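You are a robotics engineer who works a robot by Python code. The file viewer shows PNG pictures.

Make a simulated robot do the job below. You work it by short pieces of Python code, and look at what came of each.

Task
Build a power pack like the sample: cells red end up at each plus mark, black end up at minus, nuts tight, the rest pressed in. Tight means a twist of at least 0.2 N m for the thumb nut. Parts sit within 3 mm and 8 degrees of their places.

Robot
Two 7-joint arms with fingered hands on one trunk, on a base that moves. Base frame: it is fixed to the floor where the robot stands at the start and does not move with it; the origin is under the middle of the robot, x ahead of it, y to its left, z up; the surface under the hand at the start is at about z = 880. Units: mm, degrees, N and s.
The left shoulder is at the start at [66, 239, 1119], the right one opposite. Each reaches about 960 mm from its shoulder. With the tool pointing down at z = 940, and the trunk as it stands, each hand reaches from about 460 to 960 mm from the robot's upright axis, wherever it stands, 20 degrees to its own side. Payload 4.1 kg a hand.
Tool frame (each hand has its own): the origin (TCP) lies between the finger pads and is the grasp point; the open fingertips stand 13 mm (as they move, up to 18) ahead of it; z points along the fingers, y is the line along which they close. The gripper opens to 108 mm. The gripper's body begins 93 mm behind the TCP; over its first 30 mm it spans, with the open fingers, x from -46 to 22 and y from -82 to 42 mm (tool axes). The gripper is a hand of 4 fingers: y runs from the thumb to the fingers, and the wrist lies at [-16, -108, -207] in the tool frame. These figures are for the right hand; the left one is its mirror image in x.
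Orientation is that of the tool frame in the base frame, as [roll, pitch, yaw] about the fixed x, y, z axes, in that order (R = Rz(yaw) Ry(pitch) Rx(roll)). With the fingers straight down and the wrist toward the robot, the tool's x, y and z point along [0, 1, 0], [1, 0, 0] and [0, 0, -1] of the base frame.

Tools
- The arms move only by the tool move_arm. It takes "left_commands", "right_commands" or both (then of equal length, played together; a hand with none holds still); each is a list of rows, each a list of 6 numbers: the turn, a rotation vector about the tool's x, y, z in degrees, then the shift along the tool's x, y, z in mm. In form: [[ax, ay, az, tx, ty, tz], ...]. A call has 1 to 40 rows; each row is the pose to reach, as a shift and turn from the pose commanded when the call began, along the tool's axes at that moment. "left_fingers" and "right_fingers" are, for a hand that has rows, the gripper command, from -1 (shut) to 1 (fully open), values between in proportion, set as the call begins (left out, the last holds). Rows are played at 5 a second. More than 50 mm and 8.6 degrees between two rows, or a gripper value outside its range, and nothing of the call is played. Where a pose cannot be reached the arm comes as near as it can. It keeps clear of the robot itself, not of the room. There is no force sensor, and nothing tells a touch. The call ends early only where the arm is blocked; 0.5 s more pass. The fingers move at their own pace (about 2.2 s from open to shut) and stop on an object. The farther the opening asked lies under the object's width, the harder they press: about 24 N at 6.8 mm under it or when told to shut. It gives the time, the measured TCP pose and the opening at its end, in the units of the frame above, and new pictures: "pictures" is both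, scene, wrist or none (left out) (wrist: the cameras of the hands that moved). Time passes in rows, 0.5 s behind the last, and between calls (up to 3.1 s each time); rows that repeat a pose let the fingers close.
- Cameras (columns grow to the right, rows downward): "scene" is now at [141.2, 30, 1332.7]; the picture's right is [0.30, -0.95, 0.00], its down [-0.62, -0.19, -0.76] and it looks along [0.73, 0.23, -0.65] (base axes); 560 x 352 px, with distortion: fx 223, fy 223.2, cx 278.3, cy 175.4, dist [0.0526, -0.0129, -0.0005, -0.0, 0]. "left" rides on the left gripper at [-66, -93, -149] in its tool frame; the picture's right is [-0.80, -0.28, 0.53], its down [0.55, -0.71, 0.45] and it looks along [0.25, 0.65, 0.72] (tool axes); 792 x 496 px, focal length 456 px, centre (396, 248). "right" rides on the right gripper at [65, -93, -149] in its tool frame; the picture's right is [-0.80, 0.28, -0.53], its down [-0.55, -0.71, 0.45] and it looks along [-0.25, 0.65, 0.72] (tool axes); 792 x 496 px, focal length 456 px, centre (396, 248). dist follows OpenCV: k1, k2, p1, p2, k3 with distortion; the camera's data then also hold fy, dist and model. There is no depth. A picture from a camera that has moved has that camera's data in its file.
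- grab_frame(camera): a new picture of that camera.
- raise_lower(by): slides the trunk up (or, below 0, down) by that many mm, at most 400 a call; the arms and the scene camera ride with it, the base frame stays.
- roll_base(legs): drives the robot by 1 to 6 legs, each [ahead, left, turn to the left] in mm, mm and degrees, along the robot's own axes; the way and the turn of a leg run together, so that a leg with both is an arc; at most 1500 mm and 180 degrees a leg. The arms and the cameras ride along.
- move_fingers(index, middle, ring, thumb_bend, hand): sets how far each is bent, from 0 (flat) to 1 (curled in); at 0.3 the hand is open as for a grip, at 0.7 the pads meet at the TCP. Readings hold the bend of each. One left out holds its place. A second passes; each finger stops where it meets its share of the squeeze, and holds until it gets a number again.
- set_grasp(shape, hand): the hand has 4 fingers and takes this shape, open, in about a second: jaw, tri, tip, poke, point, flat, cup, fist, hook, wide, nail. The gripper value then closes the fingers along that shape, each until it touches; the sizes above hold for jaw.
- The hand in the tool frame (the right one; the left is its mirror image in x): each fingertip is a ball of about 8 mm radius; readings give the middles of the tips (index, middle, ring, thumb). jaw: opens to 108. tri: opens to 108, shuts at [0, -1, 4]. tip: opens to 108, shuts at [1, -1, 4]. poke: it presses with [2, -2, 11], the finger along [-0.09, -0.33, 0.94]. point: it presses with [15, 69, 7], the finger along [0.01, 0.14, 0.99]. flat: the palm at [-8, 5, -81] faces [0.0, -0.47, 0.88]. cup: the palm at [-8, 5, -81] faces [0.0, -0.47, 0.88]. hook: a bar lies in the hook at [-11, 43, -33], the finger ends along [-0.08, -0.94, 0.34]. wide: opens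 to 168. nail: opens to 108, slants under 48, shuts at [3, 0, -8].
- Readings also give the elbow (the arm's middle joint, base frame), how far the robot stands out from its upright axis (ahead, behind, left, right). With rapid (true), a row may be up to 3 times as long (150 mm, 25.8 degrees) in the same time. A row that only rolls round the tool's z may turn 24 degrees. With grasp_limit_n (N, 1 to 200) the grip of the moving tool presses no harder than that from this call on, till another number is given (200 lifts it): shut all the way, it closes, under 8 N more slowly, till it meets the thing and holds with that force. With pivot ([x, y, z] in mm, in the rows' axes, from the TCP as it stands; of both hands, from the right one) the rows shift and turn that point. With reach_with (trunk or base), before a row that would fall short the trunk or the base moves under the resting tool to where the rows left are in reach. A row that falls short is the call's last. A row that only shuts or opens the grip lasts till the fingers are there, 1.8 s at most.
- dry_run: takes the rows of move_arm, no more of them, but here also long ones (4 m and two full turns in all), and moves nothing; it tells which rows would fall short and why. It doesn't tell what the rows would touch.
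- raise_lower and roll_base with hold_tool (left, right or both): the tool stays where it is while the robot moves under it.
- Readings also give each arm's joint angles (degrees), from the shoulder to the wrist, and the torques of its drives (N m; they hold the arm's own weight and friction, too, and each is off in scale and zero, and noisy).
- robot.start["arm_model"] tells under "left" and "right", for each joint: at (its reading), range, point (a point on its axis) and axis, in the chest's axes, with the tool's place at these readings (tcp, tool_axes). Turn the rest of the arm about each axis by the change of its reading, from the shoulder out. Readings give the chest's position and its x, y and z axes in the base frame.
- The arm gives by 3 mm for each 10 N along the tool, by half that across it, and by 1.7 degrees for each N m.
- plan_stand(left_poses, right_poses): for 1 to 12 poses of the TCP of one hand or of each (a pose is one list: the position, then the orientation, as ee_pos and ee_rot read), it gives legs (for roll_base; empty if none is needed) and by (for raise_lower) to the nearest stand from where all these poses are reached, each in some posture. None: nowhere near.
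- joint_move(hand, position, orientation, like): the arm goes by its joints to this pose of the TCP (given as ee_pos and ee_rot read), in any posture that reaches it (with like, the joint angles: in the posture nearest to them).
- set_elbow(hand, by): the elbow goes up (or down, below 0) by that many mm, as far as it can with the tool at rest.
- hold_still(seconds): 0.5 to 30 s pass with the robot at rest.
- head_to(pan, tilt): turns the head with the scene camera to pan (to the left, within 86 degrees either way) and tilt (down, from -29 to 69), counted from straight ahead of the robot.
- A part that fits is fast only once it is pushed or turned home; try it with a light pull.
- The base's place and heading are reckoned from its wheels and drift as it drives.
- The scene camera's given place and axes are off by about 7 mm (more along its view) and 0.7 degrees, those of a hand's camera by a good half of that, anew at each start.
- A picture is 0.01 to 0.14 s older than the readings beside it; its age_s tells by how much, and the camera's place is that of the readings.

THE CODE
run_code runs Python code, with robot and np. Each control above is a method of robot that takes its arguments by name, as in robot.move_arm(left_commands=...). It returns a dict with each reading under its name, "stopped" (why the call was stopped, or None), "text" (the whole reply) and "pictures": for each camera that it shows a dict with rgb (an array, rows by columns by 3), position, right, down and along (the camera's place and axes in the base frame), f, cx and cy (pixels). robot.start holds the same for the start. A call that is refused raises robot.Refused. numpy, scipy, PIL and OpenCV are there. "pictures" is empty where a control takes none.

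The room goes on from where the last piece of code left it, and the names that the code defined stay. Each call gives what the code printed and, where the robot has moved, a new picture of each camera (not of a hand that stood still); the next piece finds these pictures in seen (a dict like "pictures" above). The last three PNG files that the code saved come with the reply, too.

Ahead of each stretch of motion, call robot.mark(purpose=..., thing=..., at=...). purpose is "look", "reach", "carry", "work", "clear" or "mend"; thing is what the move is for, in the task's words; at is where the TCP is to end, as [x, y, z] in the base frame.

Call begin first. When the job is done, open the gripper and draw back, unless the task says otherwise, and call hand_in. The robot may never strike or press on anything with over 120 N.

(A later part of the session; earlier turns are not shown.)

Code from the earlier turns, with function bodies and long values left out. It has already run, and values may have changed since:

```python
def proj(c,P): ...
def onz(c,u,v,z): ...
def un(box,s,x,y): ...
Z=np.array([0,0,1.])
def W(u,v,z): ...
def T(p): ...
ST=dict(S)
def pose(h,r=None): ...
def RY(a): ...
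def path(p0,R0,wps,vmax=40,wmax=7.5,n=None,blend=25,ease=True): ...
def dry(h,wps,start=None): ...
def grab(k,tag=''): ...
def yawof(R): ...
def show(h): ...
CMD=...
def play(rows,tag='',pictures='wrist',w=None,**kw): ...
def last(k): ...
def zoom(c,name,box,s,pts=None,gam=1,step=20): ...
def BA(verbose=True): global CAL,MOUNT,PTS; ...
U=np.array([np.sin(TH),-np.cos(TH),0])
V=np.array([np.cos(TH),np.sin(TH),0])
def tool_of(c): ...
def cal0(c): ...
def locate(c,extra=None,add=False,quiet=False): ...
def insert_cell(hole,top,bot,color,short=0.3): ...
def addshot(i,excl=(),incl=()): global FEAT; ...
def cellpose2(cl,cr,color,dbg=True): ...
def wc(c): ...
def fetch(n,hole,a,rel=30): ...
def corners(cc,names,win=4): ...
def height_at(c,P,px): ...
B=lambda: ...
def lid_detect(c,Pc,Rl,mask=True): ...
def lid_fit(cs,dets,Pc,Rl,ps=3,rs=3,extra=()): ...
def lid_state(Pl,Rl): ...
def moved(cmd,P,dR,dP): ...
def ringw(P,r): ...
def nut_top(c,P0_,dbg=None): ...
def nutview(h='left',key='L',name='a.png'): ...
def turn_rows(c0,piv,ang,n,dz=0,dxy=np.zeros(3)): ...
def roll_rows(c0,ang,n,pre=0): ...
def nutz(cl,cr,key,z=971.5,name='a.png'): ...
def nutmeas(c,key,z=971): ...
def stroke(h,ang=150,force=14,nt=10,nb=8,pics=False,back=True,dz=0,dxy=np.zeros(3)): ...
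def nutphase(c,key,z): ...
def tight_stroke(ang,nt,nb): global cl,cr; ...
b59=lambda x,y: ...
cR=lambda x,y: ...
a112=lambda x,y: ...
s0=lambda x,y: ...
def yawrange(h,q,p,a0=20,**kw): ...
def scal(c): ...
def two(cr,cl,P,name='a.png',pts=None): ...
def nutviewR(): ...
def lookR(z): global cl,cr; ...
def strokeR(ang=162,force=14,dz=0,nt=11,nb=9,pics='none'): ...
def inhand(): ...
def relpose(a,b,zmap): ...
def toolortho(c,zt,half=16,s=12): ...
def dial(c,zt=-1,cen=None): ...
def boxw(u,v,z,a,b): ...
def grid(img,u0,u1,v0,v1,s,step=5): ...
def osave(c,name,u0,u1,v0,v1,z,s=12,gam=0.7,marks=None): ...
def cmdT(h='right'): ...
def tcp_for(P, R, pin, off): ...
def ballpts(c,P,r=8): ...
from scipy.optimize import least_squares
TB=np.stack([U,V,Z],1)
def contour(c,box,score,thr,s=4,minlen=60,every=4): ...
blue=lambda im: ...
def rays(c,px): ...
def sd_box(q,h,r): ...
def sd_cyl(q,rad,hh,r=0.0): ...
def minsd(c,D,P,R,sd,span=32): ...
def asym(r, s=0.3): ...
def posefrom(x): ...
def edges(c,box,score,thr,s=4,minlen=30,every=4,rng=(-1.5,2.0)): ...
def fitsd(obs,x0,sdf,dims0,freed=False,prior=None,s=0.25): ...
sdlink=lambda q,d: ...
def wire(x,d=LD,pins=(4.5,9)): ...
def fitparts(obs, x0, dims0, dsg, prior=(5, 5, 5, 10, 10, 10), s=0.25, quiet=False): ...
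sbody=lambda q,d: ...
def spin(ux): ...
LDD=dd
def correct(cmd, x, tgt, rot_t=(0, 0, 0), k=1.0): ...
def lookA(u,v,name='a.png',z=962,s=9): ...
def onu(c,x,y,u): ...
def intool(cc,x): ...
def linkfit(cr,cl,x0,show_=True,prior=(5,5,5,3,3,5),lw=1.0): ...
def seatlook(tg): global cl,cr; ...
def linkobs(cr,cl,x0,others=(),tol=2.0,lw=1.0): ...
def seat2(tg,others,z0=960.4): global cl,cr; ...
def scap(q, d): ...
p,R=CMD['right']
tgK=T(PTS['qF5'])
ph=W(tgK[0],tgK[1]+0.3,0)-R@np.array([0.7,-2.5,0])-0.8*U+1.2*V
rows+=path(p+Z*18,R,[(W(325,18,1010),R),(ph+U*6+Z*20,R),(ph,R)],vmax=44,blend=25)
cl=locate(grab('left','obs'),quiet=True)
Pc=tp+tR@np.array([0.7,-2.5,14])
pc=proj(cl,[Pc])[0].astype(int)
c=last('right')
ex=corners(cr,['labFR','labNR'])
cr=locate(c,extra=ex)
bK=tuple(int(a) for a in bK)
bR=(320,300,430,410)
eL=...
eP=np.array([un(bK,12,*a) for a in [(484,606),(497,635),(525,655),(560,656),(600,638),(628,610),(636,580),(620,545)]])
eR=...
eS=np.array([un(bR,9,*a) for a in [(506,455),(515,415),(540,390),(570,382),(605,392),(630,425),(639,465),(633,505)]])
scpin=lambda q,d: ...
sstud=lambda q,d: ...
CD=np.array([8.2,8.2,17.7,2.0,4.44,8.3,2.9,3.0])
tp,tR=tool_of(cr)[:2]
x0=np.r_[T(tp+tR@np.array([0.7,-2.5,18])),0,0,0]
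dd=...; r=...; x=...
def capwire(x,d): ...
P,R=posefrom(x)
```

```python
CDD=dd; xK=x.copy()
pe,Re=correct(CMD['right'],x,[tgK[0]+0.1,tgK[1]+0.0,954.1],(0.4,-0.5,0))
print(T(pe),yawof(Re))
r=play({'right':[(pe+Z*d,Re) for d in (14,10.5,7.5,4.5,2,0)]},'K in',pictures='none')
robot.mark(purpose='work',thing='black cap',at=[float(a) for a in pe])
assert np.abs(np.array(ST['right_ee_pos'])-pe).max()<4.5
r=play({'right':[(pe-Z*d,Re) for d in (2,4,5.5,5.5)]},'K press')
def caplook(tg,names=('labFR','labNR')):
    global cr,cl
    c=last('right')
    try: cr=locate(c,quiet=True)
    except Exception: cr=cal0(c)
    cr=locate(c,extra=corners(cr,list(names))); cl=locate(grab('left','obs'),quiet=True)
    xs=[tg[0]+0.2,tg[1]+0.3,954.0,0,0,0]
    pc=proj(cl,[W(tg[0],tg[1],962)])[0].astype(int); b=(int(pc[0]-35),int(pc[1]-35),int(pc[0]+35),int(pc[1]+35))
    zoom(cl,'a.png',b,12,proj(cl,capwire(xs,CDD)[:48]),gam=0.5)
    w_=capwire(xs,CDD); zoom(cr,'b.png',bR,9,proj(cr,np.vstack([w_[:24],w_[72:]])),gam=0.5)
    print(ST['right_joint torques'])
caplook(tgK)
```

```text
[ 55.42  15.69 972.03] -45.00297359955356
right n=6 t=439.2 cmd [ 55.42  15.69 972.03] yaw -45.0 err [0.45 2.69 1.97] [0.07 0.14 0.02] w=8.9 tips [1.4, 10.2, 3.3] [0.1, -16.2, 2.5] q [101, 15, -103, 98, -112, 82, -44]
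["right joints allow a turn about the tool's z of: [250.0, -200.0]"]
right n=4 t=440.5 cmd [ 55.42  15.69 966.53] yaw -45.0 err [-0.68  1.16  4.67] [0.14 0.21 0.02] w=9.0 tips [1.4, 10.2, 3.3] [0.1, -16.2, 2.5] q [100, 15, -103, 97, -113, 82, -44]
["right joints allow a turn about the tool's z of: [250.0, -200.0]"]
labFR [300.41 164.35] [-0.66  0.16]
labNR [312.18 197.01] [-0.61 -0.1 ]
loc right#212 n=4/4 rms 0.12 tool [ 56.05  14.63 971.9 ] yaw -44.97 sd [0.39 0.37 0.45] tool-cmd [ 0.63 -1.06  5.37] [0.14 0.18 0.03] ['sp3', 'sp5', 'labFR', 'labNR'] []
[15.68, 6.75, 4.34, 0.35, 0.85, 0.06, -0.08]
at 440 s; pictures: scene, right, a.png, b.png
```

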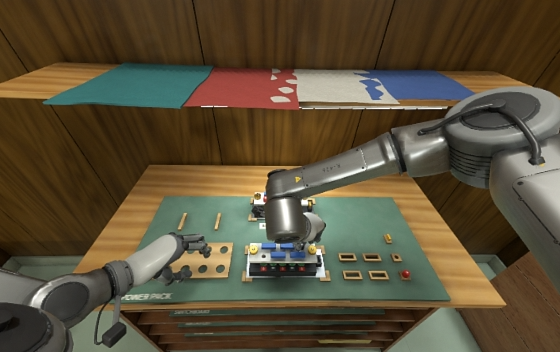

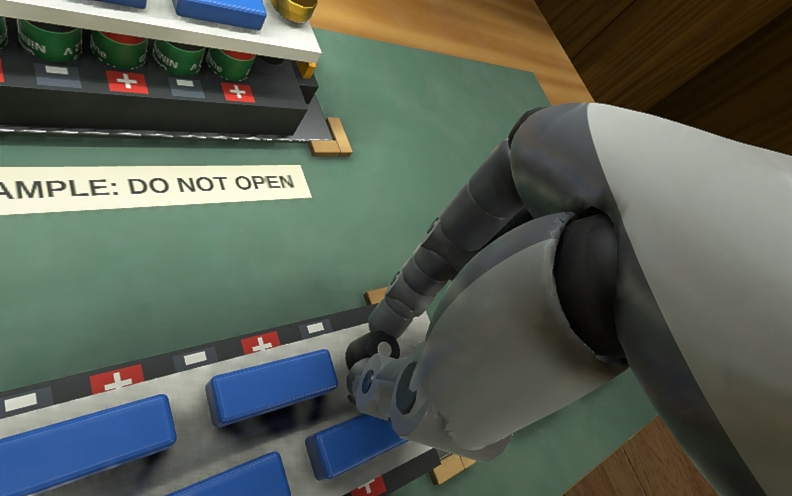

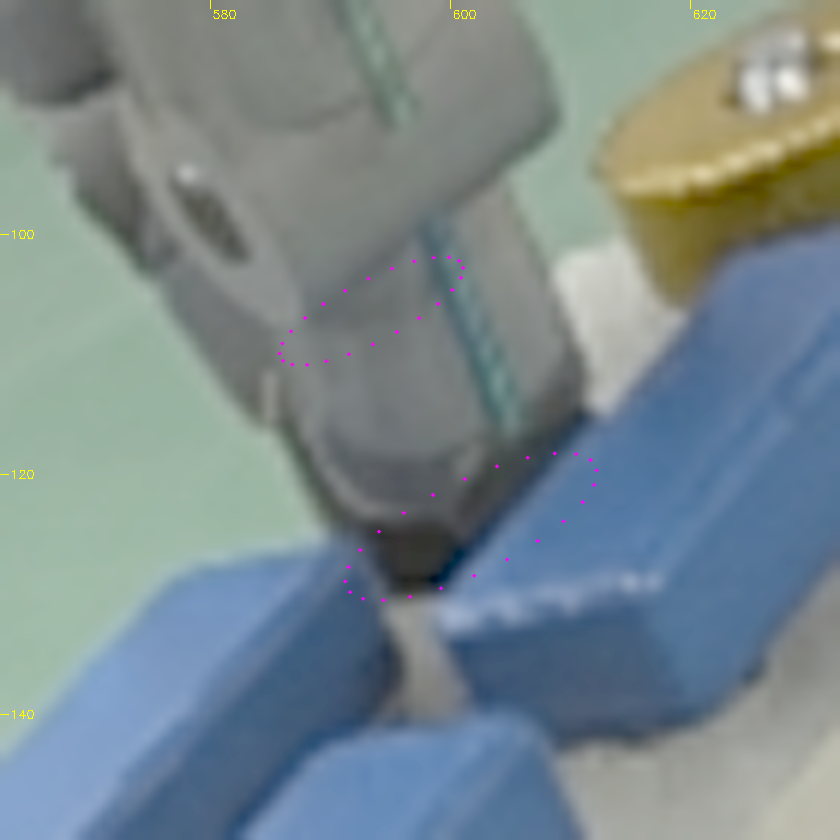

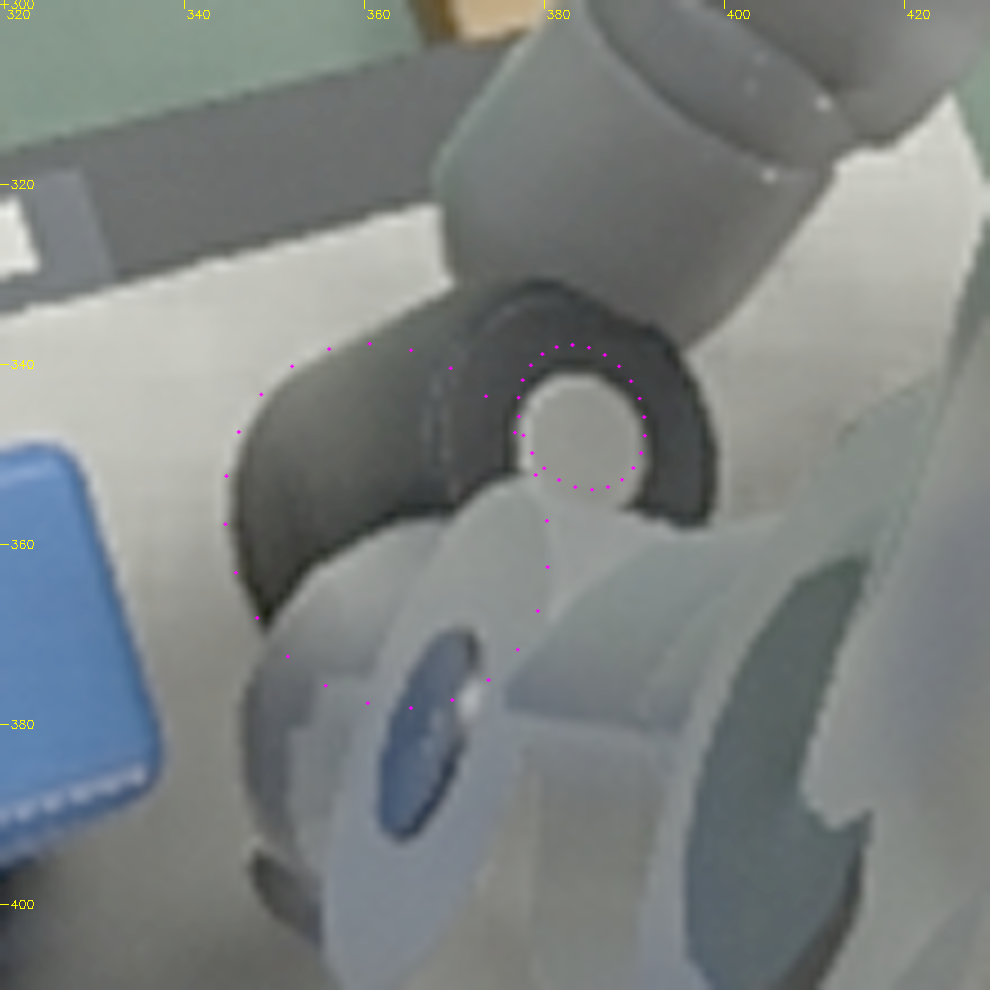

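```python
crP,clP=cr,cl
r=play({'right':[(pe+Z*d,Re) for d in (-2,1.0,2.0)]},'K pull')
caplook(tgK)
```

```text
right n=3 t=441.6 cmd [ 55.42  15.69 974.03] yaw -45.0 err [1.31 0.51 0.87] [0.14 0.21 0.02] w=9.0 tips [1.4, 10.2, 3.3] [-0.2, -15.1, 2.7] q [101, 15, -103, 98, -112, 82, -44]
["right joints allow a turn about the tool's z of: [250.0, -200.0]"]
labFR [298.16 166.34] [-0.74  0.14]
labNR [309.81 198.81] [-1.05 -0.26]
loc right#214 n=4/4 rms 0.17 tool [ 56.04  13.84 975.19] yaw -44.97 sd [0.4  0.39 0.47] tool-cmd [ 0.62 -1.85  1.16] [0.13 0.08 0.03] ['sp3', 'sp5', 'labFR', 'labNR'] []
[21.36, 8.71, 7.43, -0.27, 0.58, 0.56, 0.12]
at 442 s; pictures: scene, right, a.png, b.png
```

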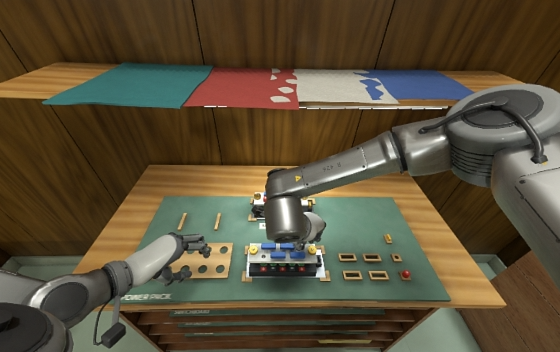

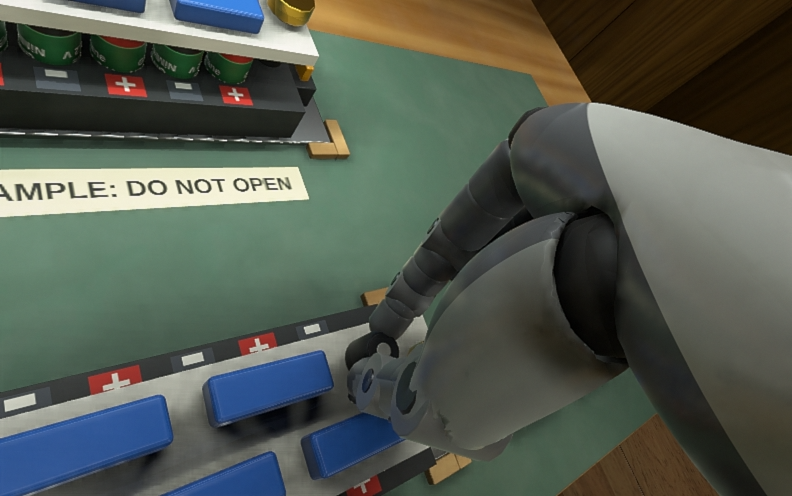

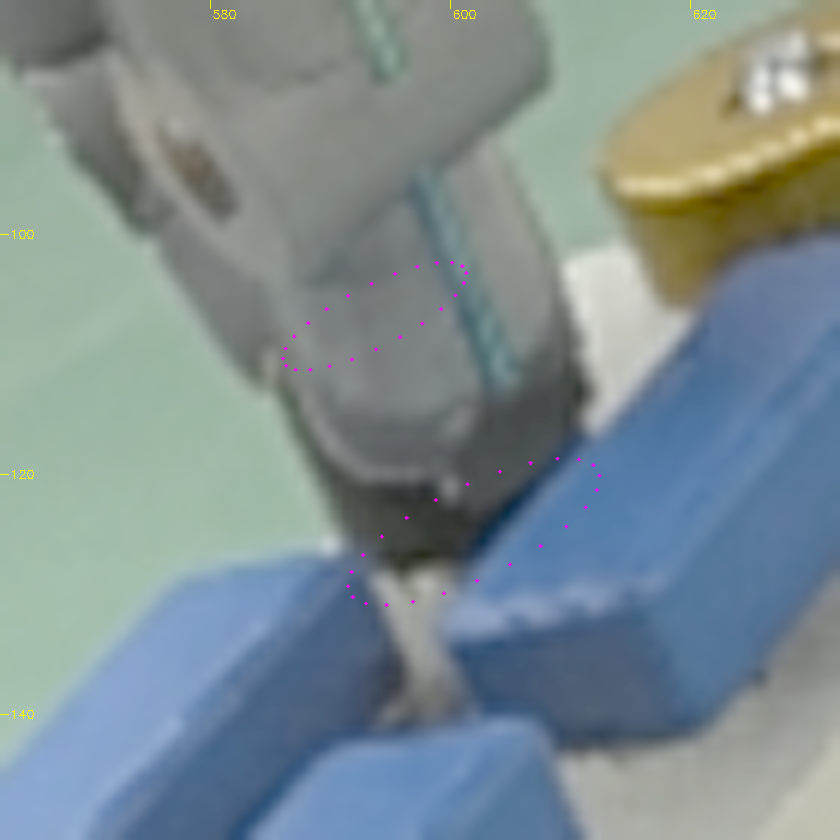

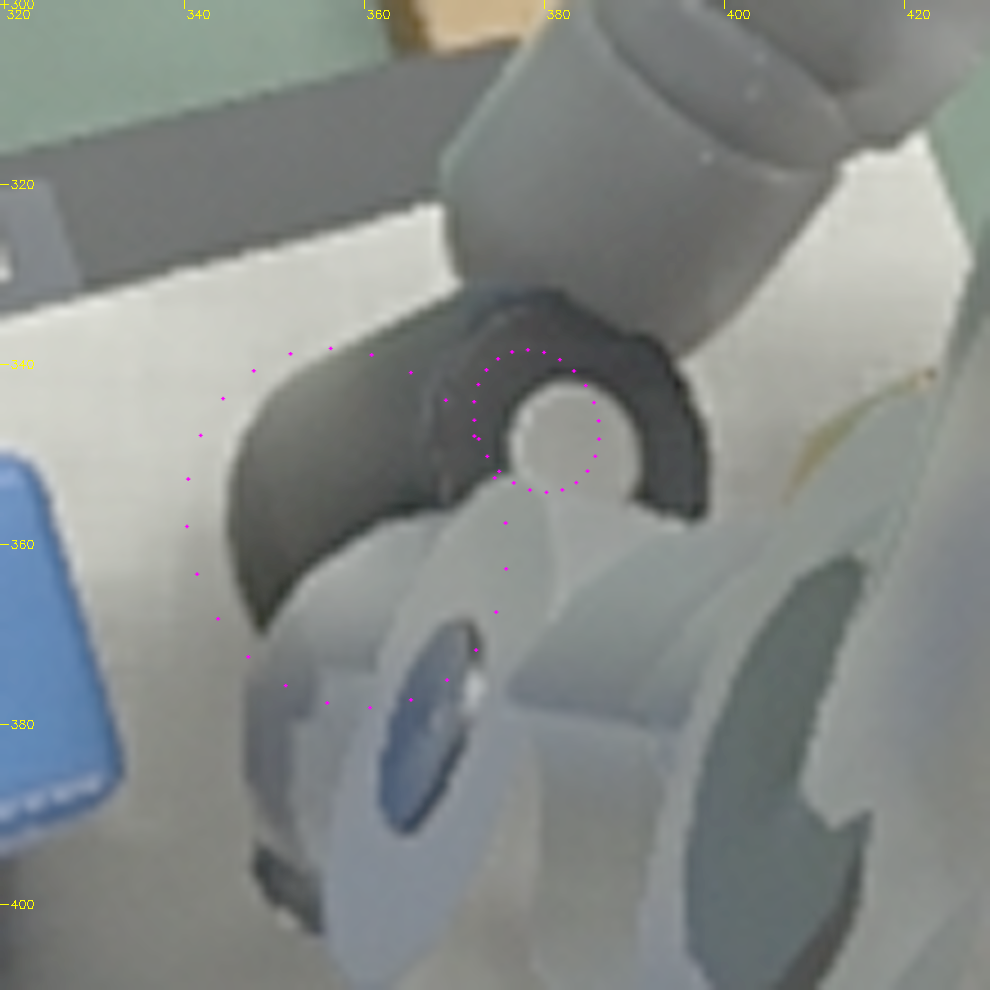

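```python
LKP={'A':[-39.84,13.92,960.2],'B':[14.28,14.25,960.2],'C':[-12.9,-13.25,960.25],'D':[41.3,-13.35,960.25]}
def refine(c,names,w=1.0,quiet=False):
    # shift the camera so that the seated links fall on their known places
    data=[]
    for k in names:
        x0=np.r_[LKP[k],0,0,0]; pp=proj(c,wire(x0,LDD,None))
        b=(int(max(pp[:,0].min()-8,0)),int(max(pp[:,1].min()-8,0)),int(min(pp[:,0].max()+8,792)),int(min(pp[:,1].max()+8,496)))
        if b[2]-b[0]<10 or b[3]-b[1]<10: continue
        e=edges(c,b,blue,0.10); D=rays(c,e); P,R=posefrom(x0)
        ok=np.abs(minsd(c,D,P,R,lambda q:sbody(q,LDD)))<1.8
        data.append((D[ok],P,R))
    def f(t,s): return np.r_[np.concatenate([asym(minsd(c,D,P-TB@t,R,lambda q:sbody(q,LDD)),s) for D,P,R in data])/0.3*0.3,t/np.array([1,1,0.4])]
    t=np.zeros(3)
    for s in (0.8,0.25):
        t=least_squares(lambda y:f(y,s),t,jac=lambda y:np.stack([(f(y+e*0.02,s)-f(y-e*0.02,s))/0.04 for e in np.eye(3)],1),max_nfev=20).x
    c2=dict(c); c2['position']=np.array(c['position'])+TB@t
    if not quiet: print('shift',np.round(t,2),'tool',np.round(T(tool_of(c2)[0]),2))
    return c2
crP2=refine(crP,'BCD'); cr2=refine(cr,'BCD')
dark=lambda im: -im.mean(2)
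def capfit(c,eR,eS,z,tilt=(0,0),zs=0.01,ts=8):
    x,dd,r=fitparts([(c,eR,scap,2),(c,eS,sstud,2)],[54.7,13.4,z,*tilt,0],CDD,[0]*8,prior=(5,5,zs,ts,ts,0.1))
    print('  in tool',intool(c,x)); return x
P_=lambda L:np.array([un(bR,9,*a) for a in L])
eRp=P_([(440,296),(380,330),(310,367),(266,405),(241,455),(232,510),(238,570),(260,622),(690,375),(711,425),(718,475),(713,515)])
eSp=P_([(517,447),(526,408),(548,383),(580,374),(615,385),(639,417),(648,457),(641,498)])
eRq=P_([(440,302),(380,333),(310,371),(264,410),(237,460),(227,515),(233,570),(255,625),(678,365),(702,420),(711,470),(706,512)])
eSq=P_([(510,450),(518,413),(541,388),(572,380),(607,391),(631,422),(641,462),(635,500)])
xp=capfit(crP2,eRp,eSp,954.0)
xq=capfit(cr2,eRq,eSq,956.3)
```

```text
shift [ 0.09  0.26 -0.1 ] tool [ 56.14  14.89 971.79]
shift [ 0.29  0.55 -0.17] tool [ 56.33  14.39 975.02]
fit [ 54.39  13.13 954.     1.91   0.22  -0.  ] dims [ 8.7   8.01 17.39  2.28  4.48  7.55  2.92  3.11] sd [0.21 0.19 0.01 0.83 1.02 0.1 ] inl 20 / 20
  in tool [-0.03 -2.11 17.84]
fit [ 54.91  12.53 956.3    1.7   -0.23   0.  ] dims [ 8.7   8.01 17.39  2.28  4.48  7.55  2.92  3.11] sd [0.2  0.18 0.01 0.83 0.98 0.1 ] inl 20 / 20
  in tool [-0.31 -1.96 18.76]
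at 442 s; pictures: none, as the robot has not moved
```

```python
robot.mark(purpose='mend',thing='black cap',at=[float(a) for a in pe])
p,R=CMD['right']
pe,Re=correct(CMD['right'],xq,[54.7,13.35,954.05],(1.0,-0.1,0))
print(T(pe),yawof(Re))
r=play({'right':[(p+Z*4,R),(pe+Z*10.5,Re),(pe+Z*10.5,Re)]+[(pe+Z*d,Re) for d in (7,3.5,0.5,-2.5,-5.5,-7,-7)]},'K press2')
caplook(tgK); crP2=refine(cr,'BCD'); clP=cl
w_=capwire([54.7,13.4,954,0,0,0],CDD); zoom(crP2,'b.png',bR,9,proj(crP2,np.vstack([w_[:24],w_[72:]])),gam=0.5)
```

```text
[ 55.25  16.72 971.74] -45.012502384818056
right n=10 t=444.1 cmd [ 55.25  16.72 964.74] yaw -45.0 err [-0.4   1.14  6.46] [0.2  0.   0.02] w=9.2 tips [0.6, 11.3, 3.9] [-0.2, -15.1, 2.7] q [100, 15, -103, 97, -112, 82, -45]
["right joints allow a turn about the tool's z of: [250.0, -200.0]"]
labFR [300.99 162.46] [-0.65  0.02]
labNR [312.67 195.4 ] [-0.61 -0.07]
loc right#216 n=4/4 rms 0.13 tool [ 55.8   14.9  971.87] yaw -45.02 sd [0.38 0.37 0.45] tool-cmd [ 0.55 -1.82  7.14] [ 0.24 -0.03 -0.01] ['sp3', 'sp5', 'labFR', 'labNR'] []
[14.82, 6.16, 3.76, 1.3, 0.83, -0.38, 0.01]
shift [-0.17  0.29 -0.14] tool [ 55.63  15.19 971.74]
at 444 s; pictures: scene, right, a.png, b.png
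```

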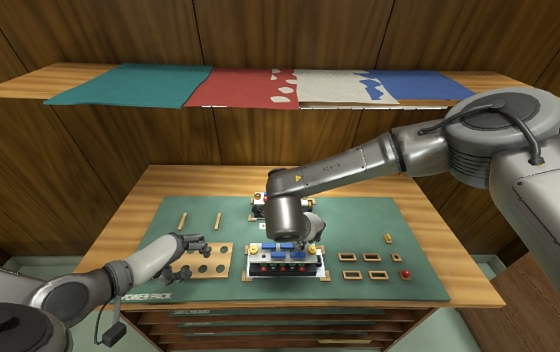

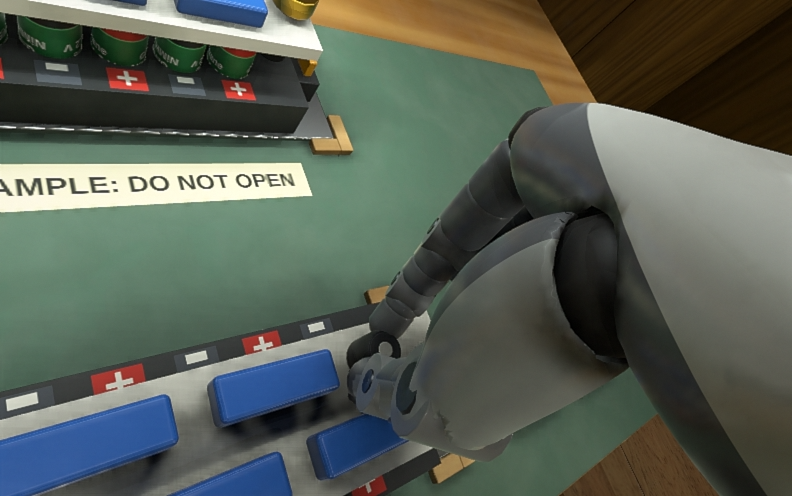

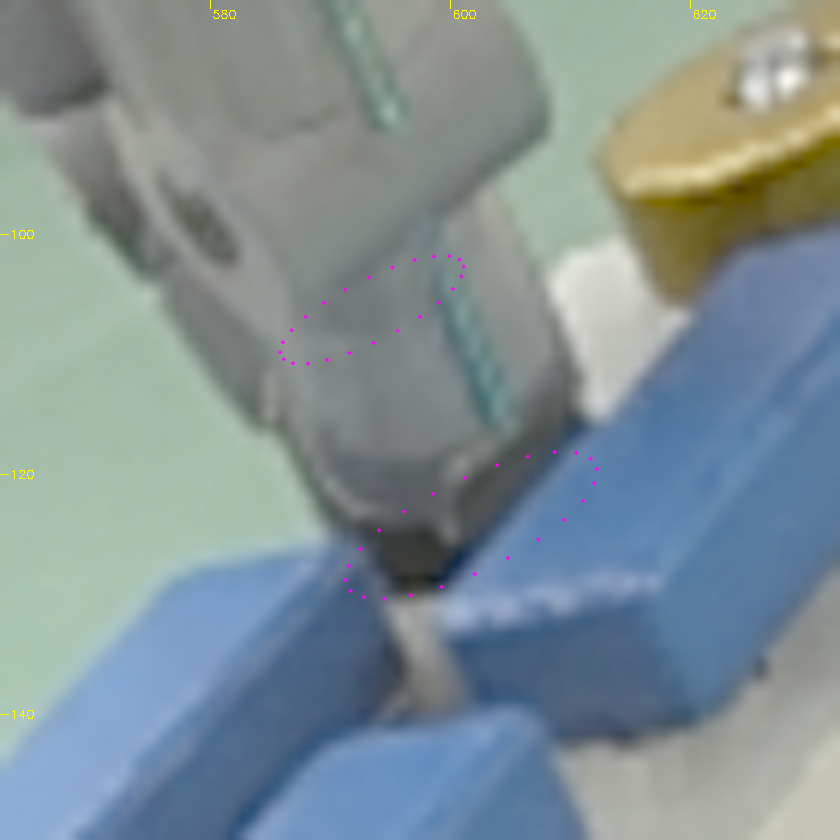

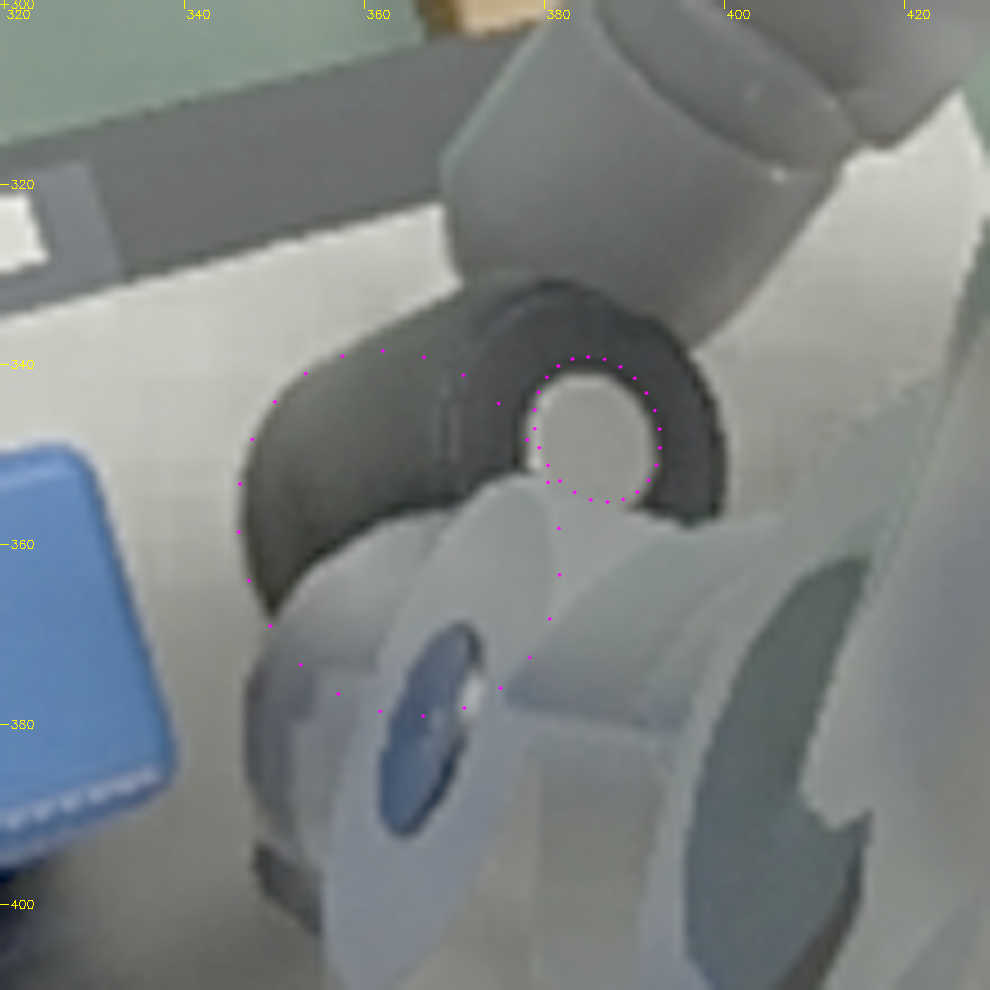

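```python
robot.mark(purpose='work',thing='black cap',at=[float(a) for a in pe])
r=play({'right':[(pe+Z*d,Re) for d in (-3,0.2,1.1)]},'K pull2')
caplook(tgK); cr2=refine(cr,'BCD')
zoom(cr2,'b.png',bR,9,proj(cr2,np.vstack([w_[:24],w_[72:]])),gam=0.5)
```

```text
right n=3 t=445.3 cmd [ 55.25  16.72 972.84] yaw -45.0 err [-0.46  0.63 -0.54] [ 0.27 -0.07  0.02] w=8.9 tips [0.6, 11.3, 3.9] [-0.2, -15.1, 2.7] q [101, 15, -103, 97, -112, 82, -45]
["right joints allow a turn about the tool's z of: [250.0, -200.0]"]
labFR [300.24 163.04] [-0.54  0.45]
labNR [311.84 195.91] [-0.81 -0.49]
loc right#218 n=4/4 rms 0.25 tool [ 55.81  14.56 973.05] yaw -44.98 sd [0.43 0.38 0.47] tool-cmd [ 0.56 -2.17  0.21] [ 0.21 -0.08  0.03] ['sp3', 'sp5', 'labFR', 'labNR'] []
[22.17, 7.0, 8.79, 0.25, 0.51, 0.4, 0.21]
shift [-0.29  0.63 -0.13] tool [ 55.52  15.19 972.92]
at 446 s; pictures: scene, a.png, b.png
```

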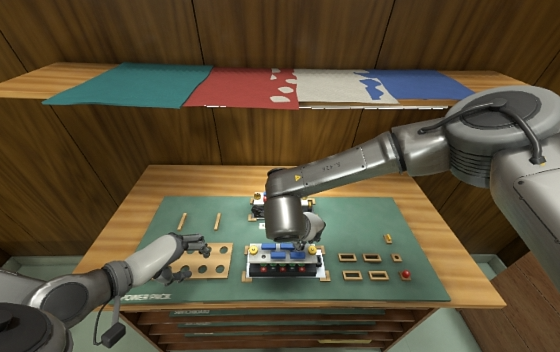

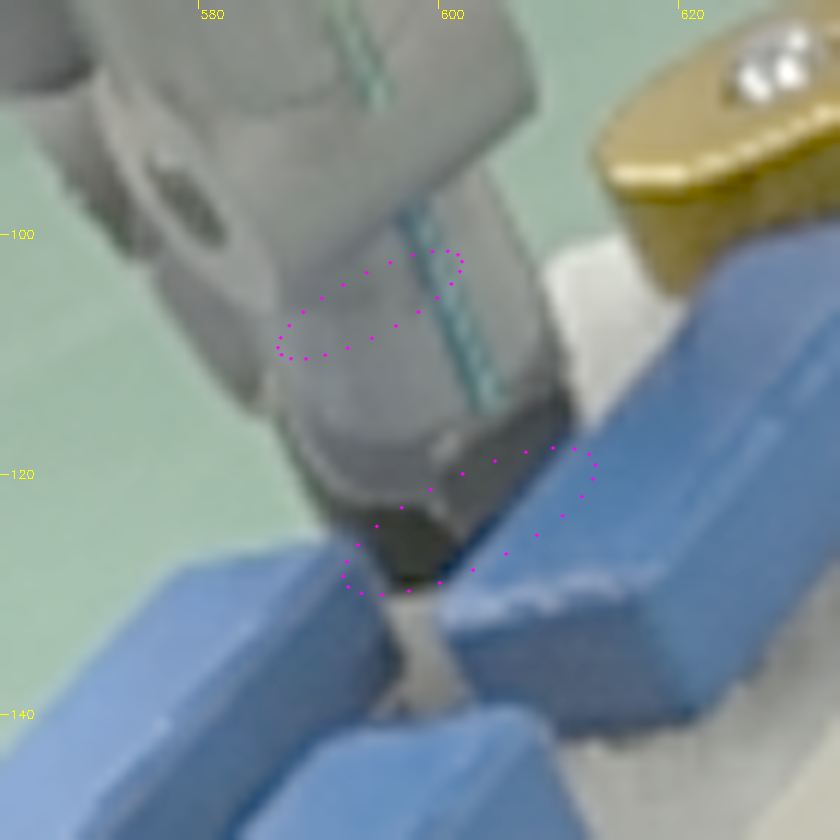

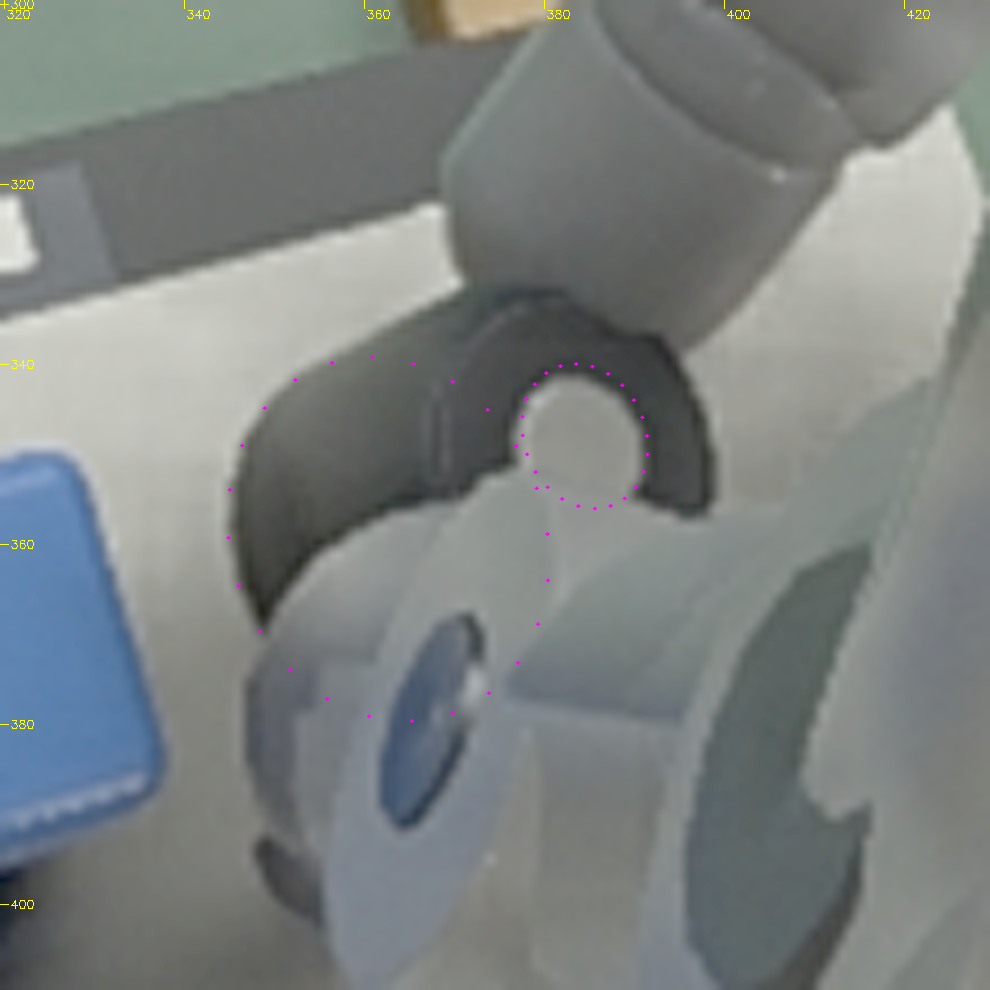

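```python
pl_,Rl=pose('left')
print(T(pl_), np.round(TB.T@Rl,2), T(np.array(ST['left_elbow'])), ST['left_joint angles'])
def body(p,R,h):
    sx=1 if h=='right' else -1
    L=[((0,25,0),10),((0,-25,0),10),((8,35,-40),14),((5,-40,-50),16),((-5,20,-95),32),((-5,-30,-100),40),((-12,-65,-150),42),((-16,-108,-207),55),((65,-93,-149),28)]
    return [(p+R@np.array([a[0]*sx,a[1],a[2]],float),r) for a,r in L]
def gap(A,B): return min((np.linalg.norm(a-b)-ra-rb,i,j) for i,(a,ra) in enumerate(A) for j,(b,rb) in enumerate(B))
tgR=T(PTS['qN1'])
for yaw in (-45,-35):
  for z in (972,1010):
    for du in (0,-60,-90):
        print(yaw,z,du,np.round(gap(body(W(tgR[0]+1.5,tgR[1]+1.5,z),RY(yaw),'right'),body(pl_+du*U,Rl,'left')),0))
print(T(CMD['left'][0]))
print(dry('left',[(CMD['left'][0]-70*U-10*V,CMD['left'][1])]))
print(dry('right',[(W(tgR[0],tgR[1],1005),RY(-45)),(W(tgR[0],tgR[1],965),RY(-45))]))
```

```text
[-212.91  -61.56 1014.5 ] [[-0.79  0.52  0.32]
 [ 0.61  0.73  0.31]
 [-0.07  0.44 -0.89]] [-591.17 -187.48 1377.1 ] [39.9, 103.1, -111.5, 142.5, -70.9, -47.5, 138.0]
-45 972 0 [25.  8.  4.]
-45 972 -60 [72.  8.  2.]
-45 972 -90 [98.  8.  2.]
-45 1010 0 [39.  8.  4.]
-45 1010 -60 [89.  8.  4.]
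-45 1010 -90 [116.   8.   4.]
-35 972 0 [23.  8.  4.]
-35 972 -60 [74.  8.  2.]
-35 972 -90 [101.   8.   2.]
-35 1010 0 [36.  8.  4.]
-35 1010 -60 [89.  8.  4.]
-35 1010 -90 [118.   8.   4.]
[-212.78  -60.71 1013.8 ]
every row is in reach
left fingertips at the last pose, as now bent (base frame): [[440.0, 341.0, 1023.0], [446.0, 357.0, 1022.0], [396.0, 398.0, 1062.0], [394.0, 367.0, 998.0]]
every row is in reach
right fingertips at the last pose, as now bent (base frame): [[553.0, 152.0, 963.0], [536.0, 150.0, 1030.0], [526.0, 135.0, 1038.0], [529.0, 163.0, 964.0]]
at 447 s; pictures: scene
```

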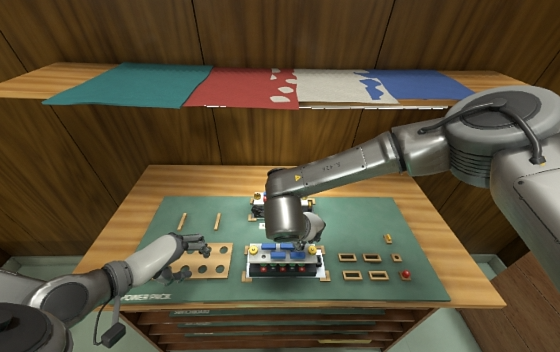

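```python
p,R=CMD['right']; sh=R@np.array([0,-1.1,0])
robot.mark(purpose='clear',thing='black cap',at=[float(a) for a in p+Z*14])
r=play({'right':[(p-Z*1.2+sh*0.5,R),(p-Z*1.0+sh,R),(p+Z*3+sh,R),(p+Z*14+sh,R)]},'rel K',w={'right':20},pictures='none')
R1=RY(-45); pg=W(350.7,-35.8,920.0)
robot.mark(purpose='reach',thing='red cap',at=[float(a) for a in pg])
p,R=CMD['right']
rows=path(p,R,[(W(66,12,1003),R1),(W(315,-32,1003),R1),(pg+Z*45,R1),(pg+Z*17,R1)],vmax=44,blend=25)+[(pg+Z*7,R1),(pg,R1)]
pl0,Rl0=CMD['left']
rl=path(pl0,Rl0,[(pl0-50*U,Rl0)],n=6)
r=play({'right':rows,'left':rl},'at red',w={'right':34})
show('right')
c=last('right'); cl=locate(last('left')); cr=cal0(c)
pc=proj(cl,[W(20,0,960)])[0].astype(int)
zoom(cl,'b.png',(pc[0]-90,pc[1]-80,pc[0]+90,pc[1]+90),6,proj(cl,capwire([54.7,13.4,954,0,0,0],CDD)[24:48]),gam=0.7)
zoom(cr,'a.png',(290,250,460,420),6,gam=0.5)
```

```text
right n=4 t=448.6 cmd [ 54.48  15.95 986.87] yaw -45.0 err [0.83 0.72 1.33] [ 0.27 -0.07  0.02] w=22.2 tips [0.2, 17.6, 3.6] [-0.7, -19.3, 3.0] q [102, 16, -102, 98, -111, 83, -45]
["right joints allow a turn about the tool's z of: [250.0, -200.0]"]
right n=12 t=451.4 cmd [350.7 -35.8 920. ] yaw -45.0 err [-0.21 -0.04 -0.2 ] [-0.    0.    0.12] w=35.6 tips [1.1, 25.1, 3.3] [-2.6, -25.9, 2.8] q [93, 51, -119, 115, -136, 66, -49]
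left n=12 t=451.4 cmd [-262.78  -60.71 1013.8 ] yaw -35.7 err [ 0.57 -1.06  0.8 ] [-0.01  0.04  0.13] w=40.3 tips [-8.7, 28.1, 3.5] [2.1, -29.5, 2.8] q [39, 111, -110, 137, -85, -42, 156]
["left joints allow a turn about the tool's z of: [20.0, -20.0]", "right joints allow a turn about the tool's z of: [280.0, -130.0]"]
right t 451.4 uvz [350.49 -35.84 919.8 ] yaw -44.88 zaxis [-0. -0.] w 35.6 tips [[1.1, 25.1, 3.3], [-8.5, -4.3, -51.0], [-27.0, -7.7, -60.3], [-2.6, -25.9, 2.8]] q [92.7, 50.6, -119.2, 114.7, -136.2, 66.0, -49.2] chest [104.1, 1.3, 1308.8]
loc left#221 n=8/8 rms 0.17 tool [-262.58  -62.57 1014.05] yaw -35.50 sd [0.39 0.45 0.56] tool-cmd [ 0.2  -1.86  0.25] [0.04 0.08 0.22] ['pN1', 'pN3', 'pN5', 'sp1', 'sp3', 'sp5', 'mN4', 'qN1'] []
at 451 s; pictures: scene, right, left, b.png, a.png
```

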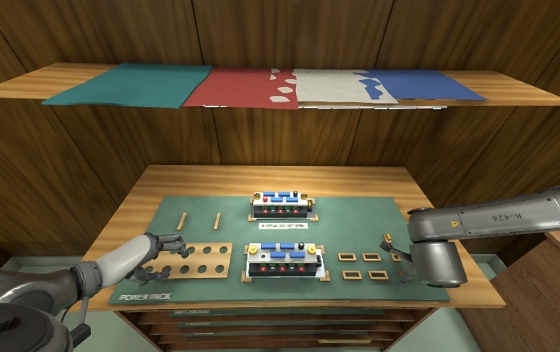

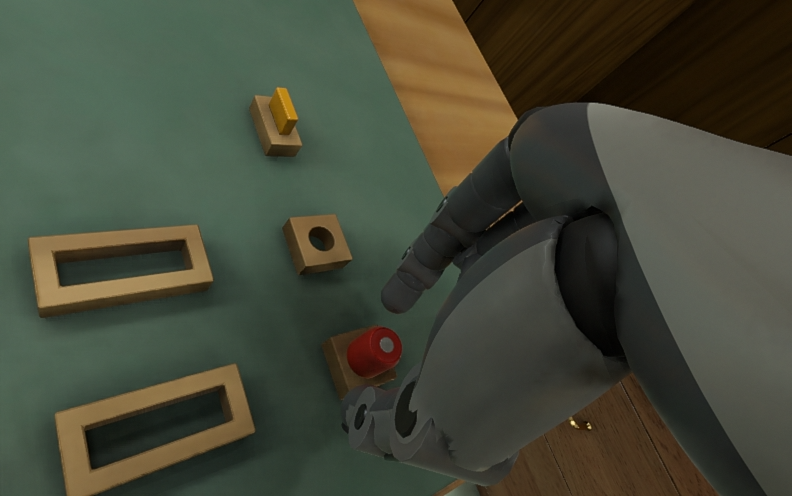

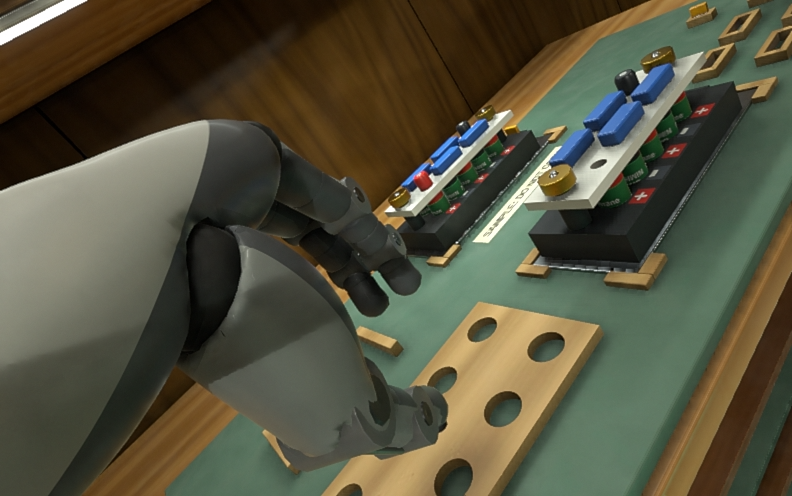

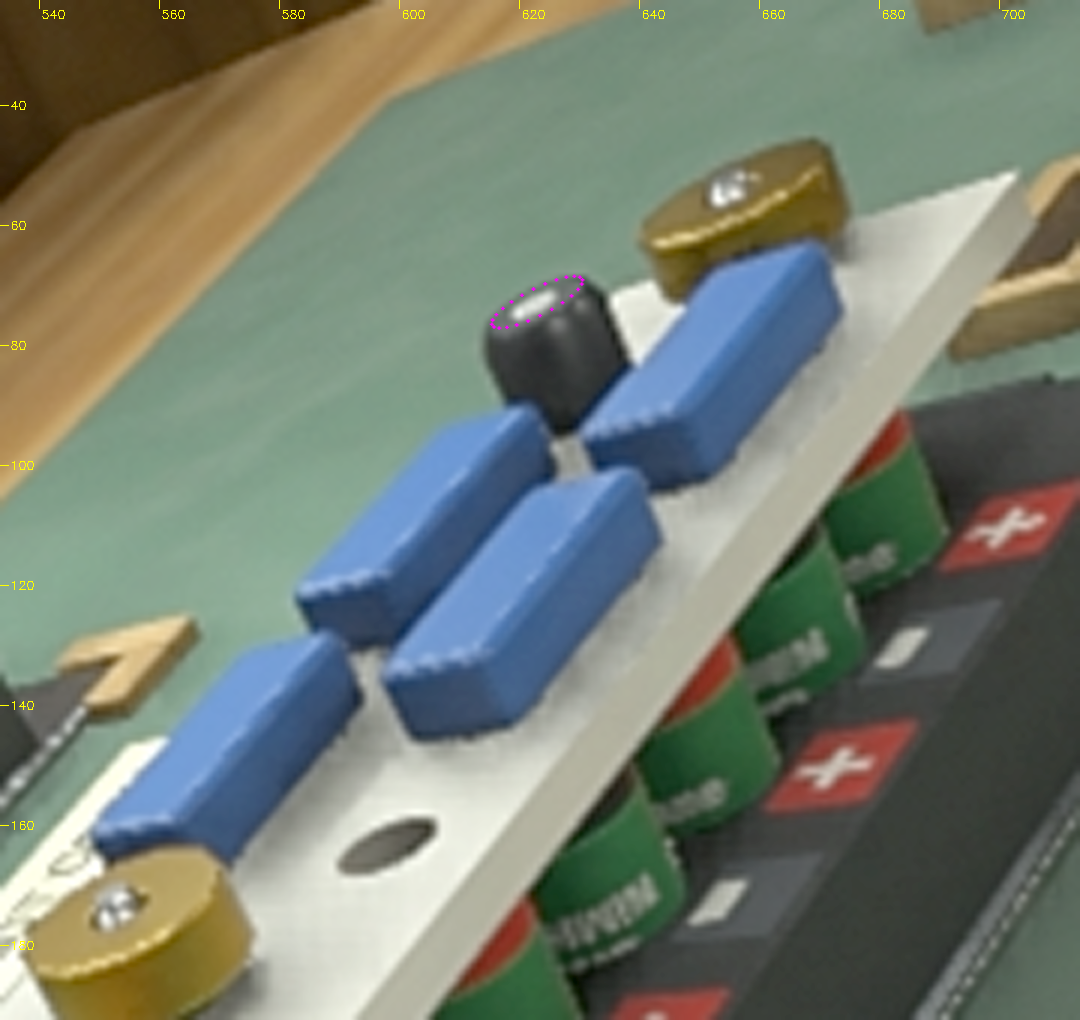

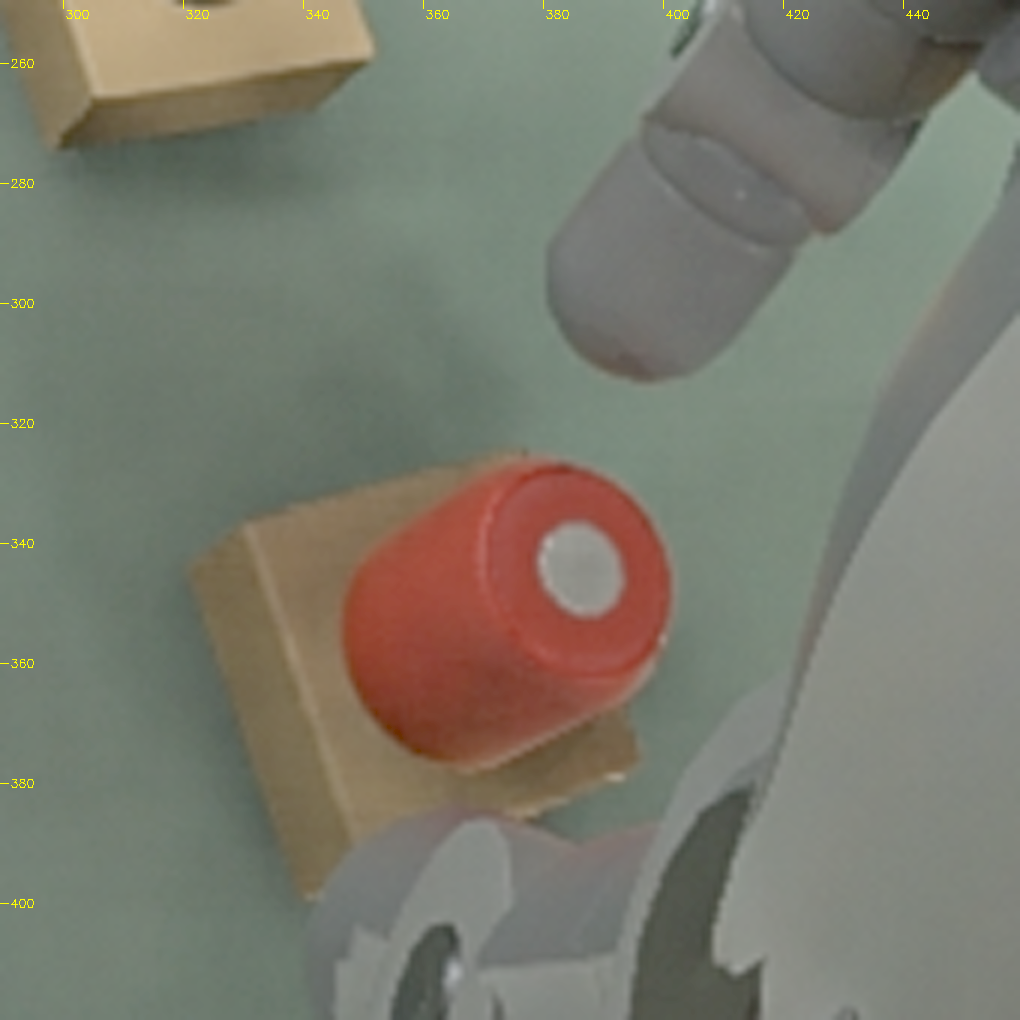

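```python
c_red=cr
tp,tR=tool_of(cr)[:2]
X=onz(cr,*un((290,250,460,420),6,581,568),920.6); q=(X-tp)@tR; print(T(X),q,T(tp))
p,R=CMD['right']; p=p+R@np.array([q[0]-0.3,q[1]+2.2,0])
print(np.round([q[0]-0.3,q[1]+2.2],2)); assert abs(q[0])<3 and abs(q[1]+2)<3
r=play({'right':[(p,R)]*5},'grip red',w={'right':0},grasp_limit_n=20)
print(ST['right_fingertips'])
zoom(cal0(last('right')),'a.png',(290,250,460,420),6,gam=0.5)
```

```text
[350.02 -37.3  920.6 ] [-0.02 -1.27 -0.8 ] [350.91 -36.39 919.8 ]
[-0.32  0.93]
right n=5 t=454.1 cmd [351.58 -35.37 920.  ] yaw -45.0 err [ 0.71 -1.06  0.4 ] [-0.    0.    0.12] w=11.2 tips [0.5, 12.0, 3.7] [0.5, -14.7, 2.7] q [93, 51, -119, 114, -136, 66, -49]
["right joints allow a turn about the tool's z of: [280.0, -130.0]"]
[[0.5, 12.0, 3.7], [-8.8, -2.1, -63.3], [-27.1, -4.2, -71.3], [0.5, -14.7, 2.7]]
at 454 s; pictures: scene, right, a.png
```

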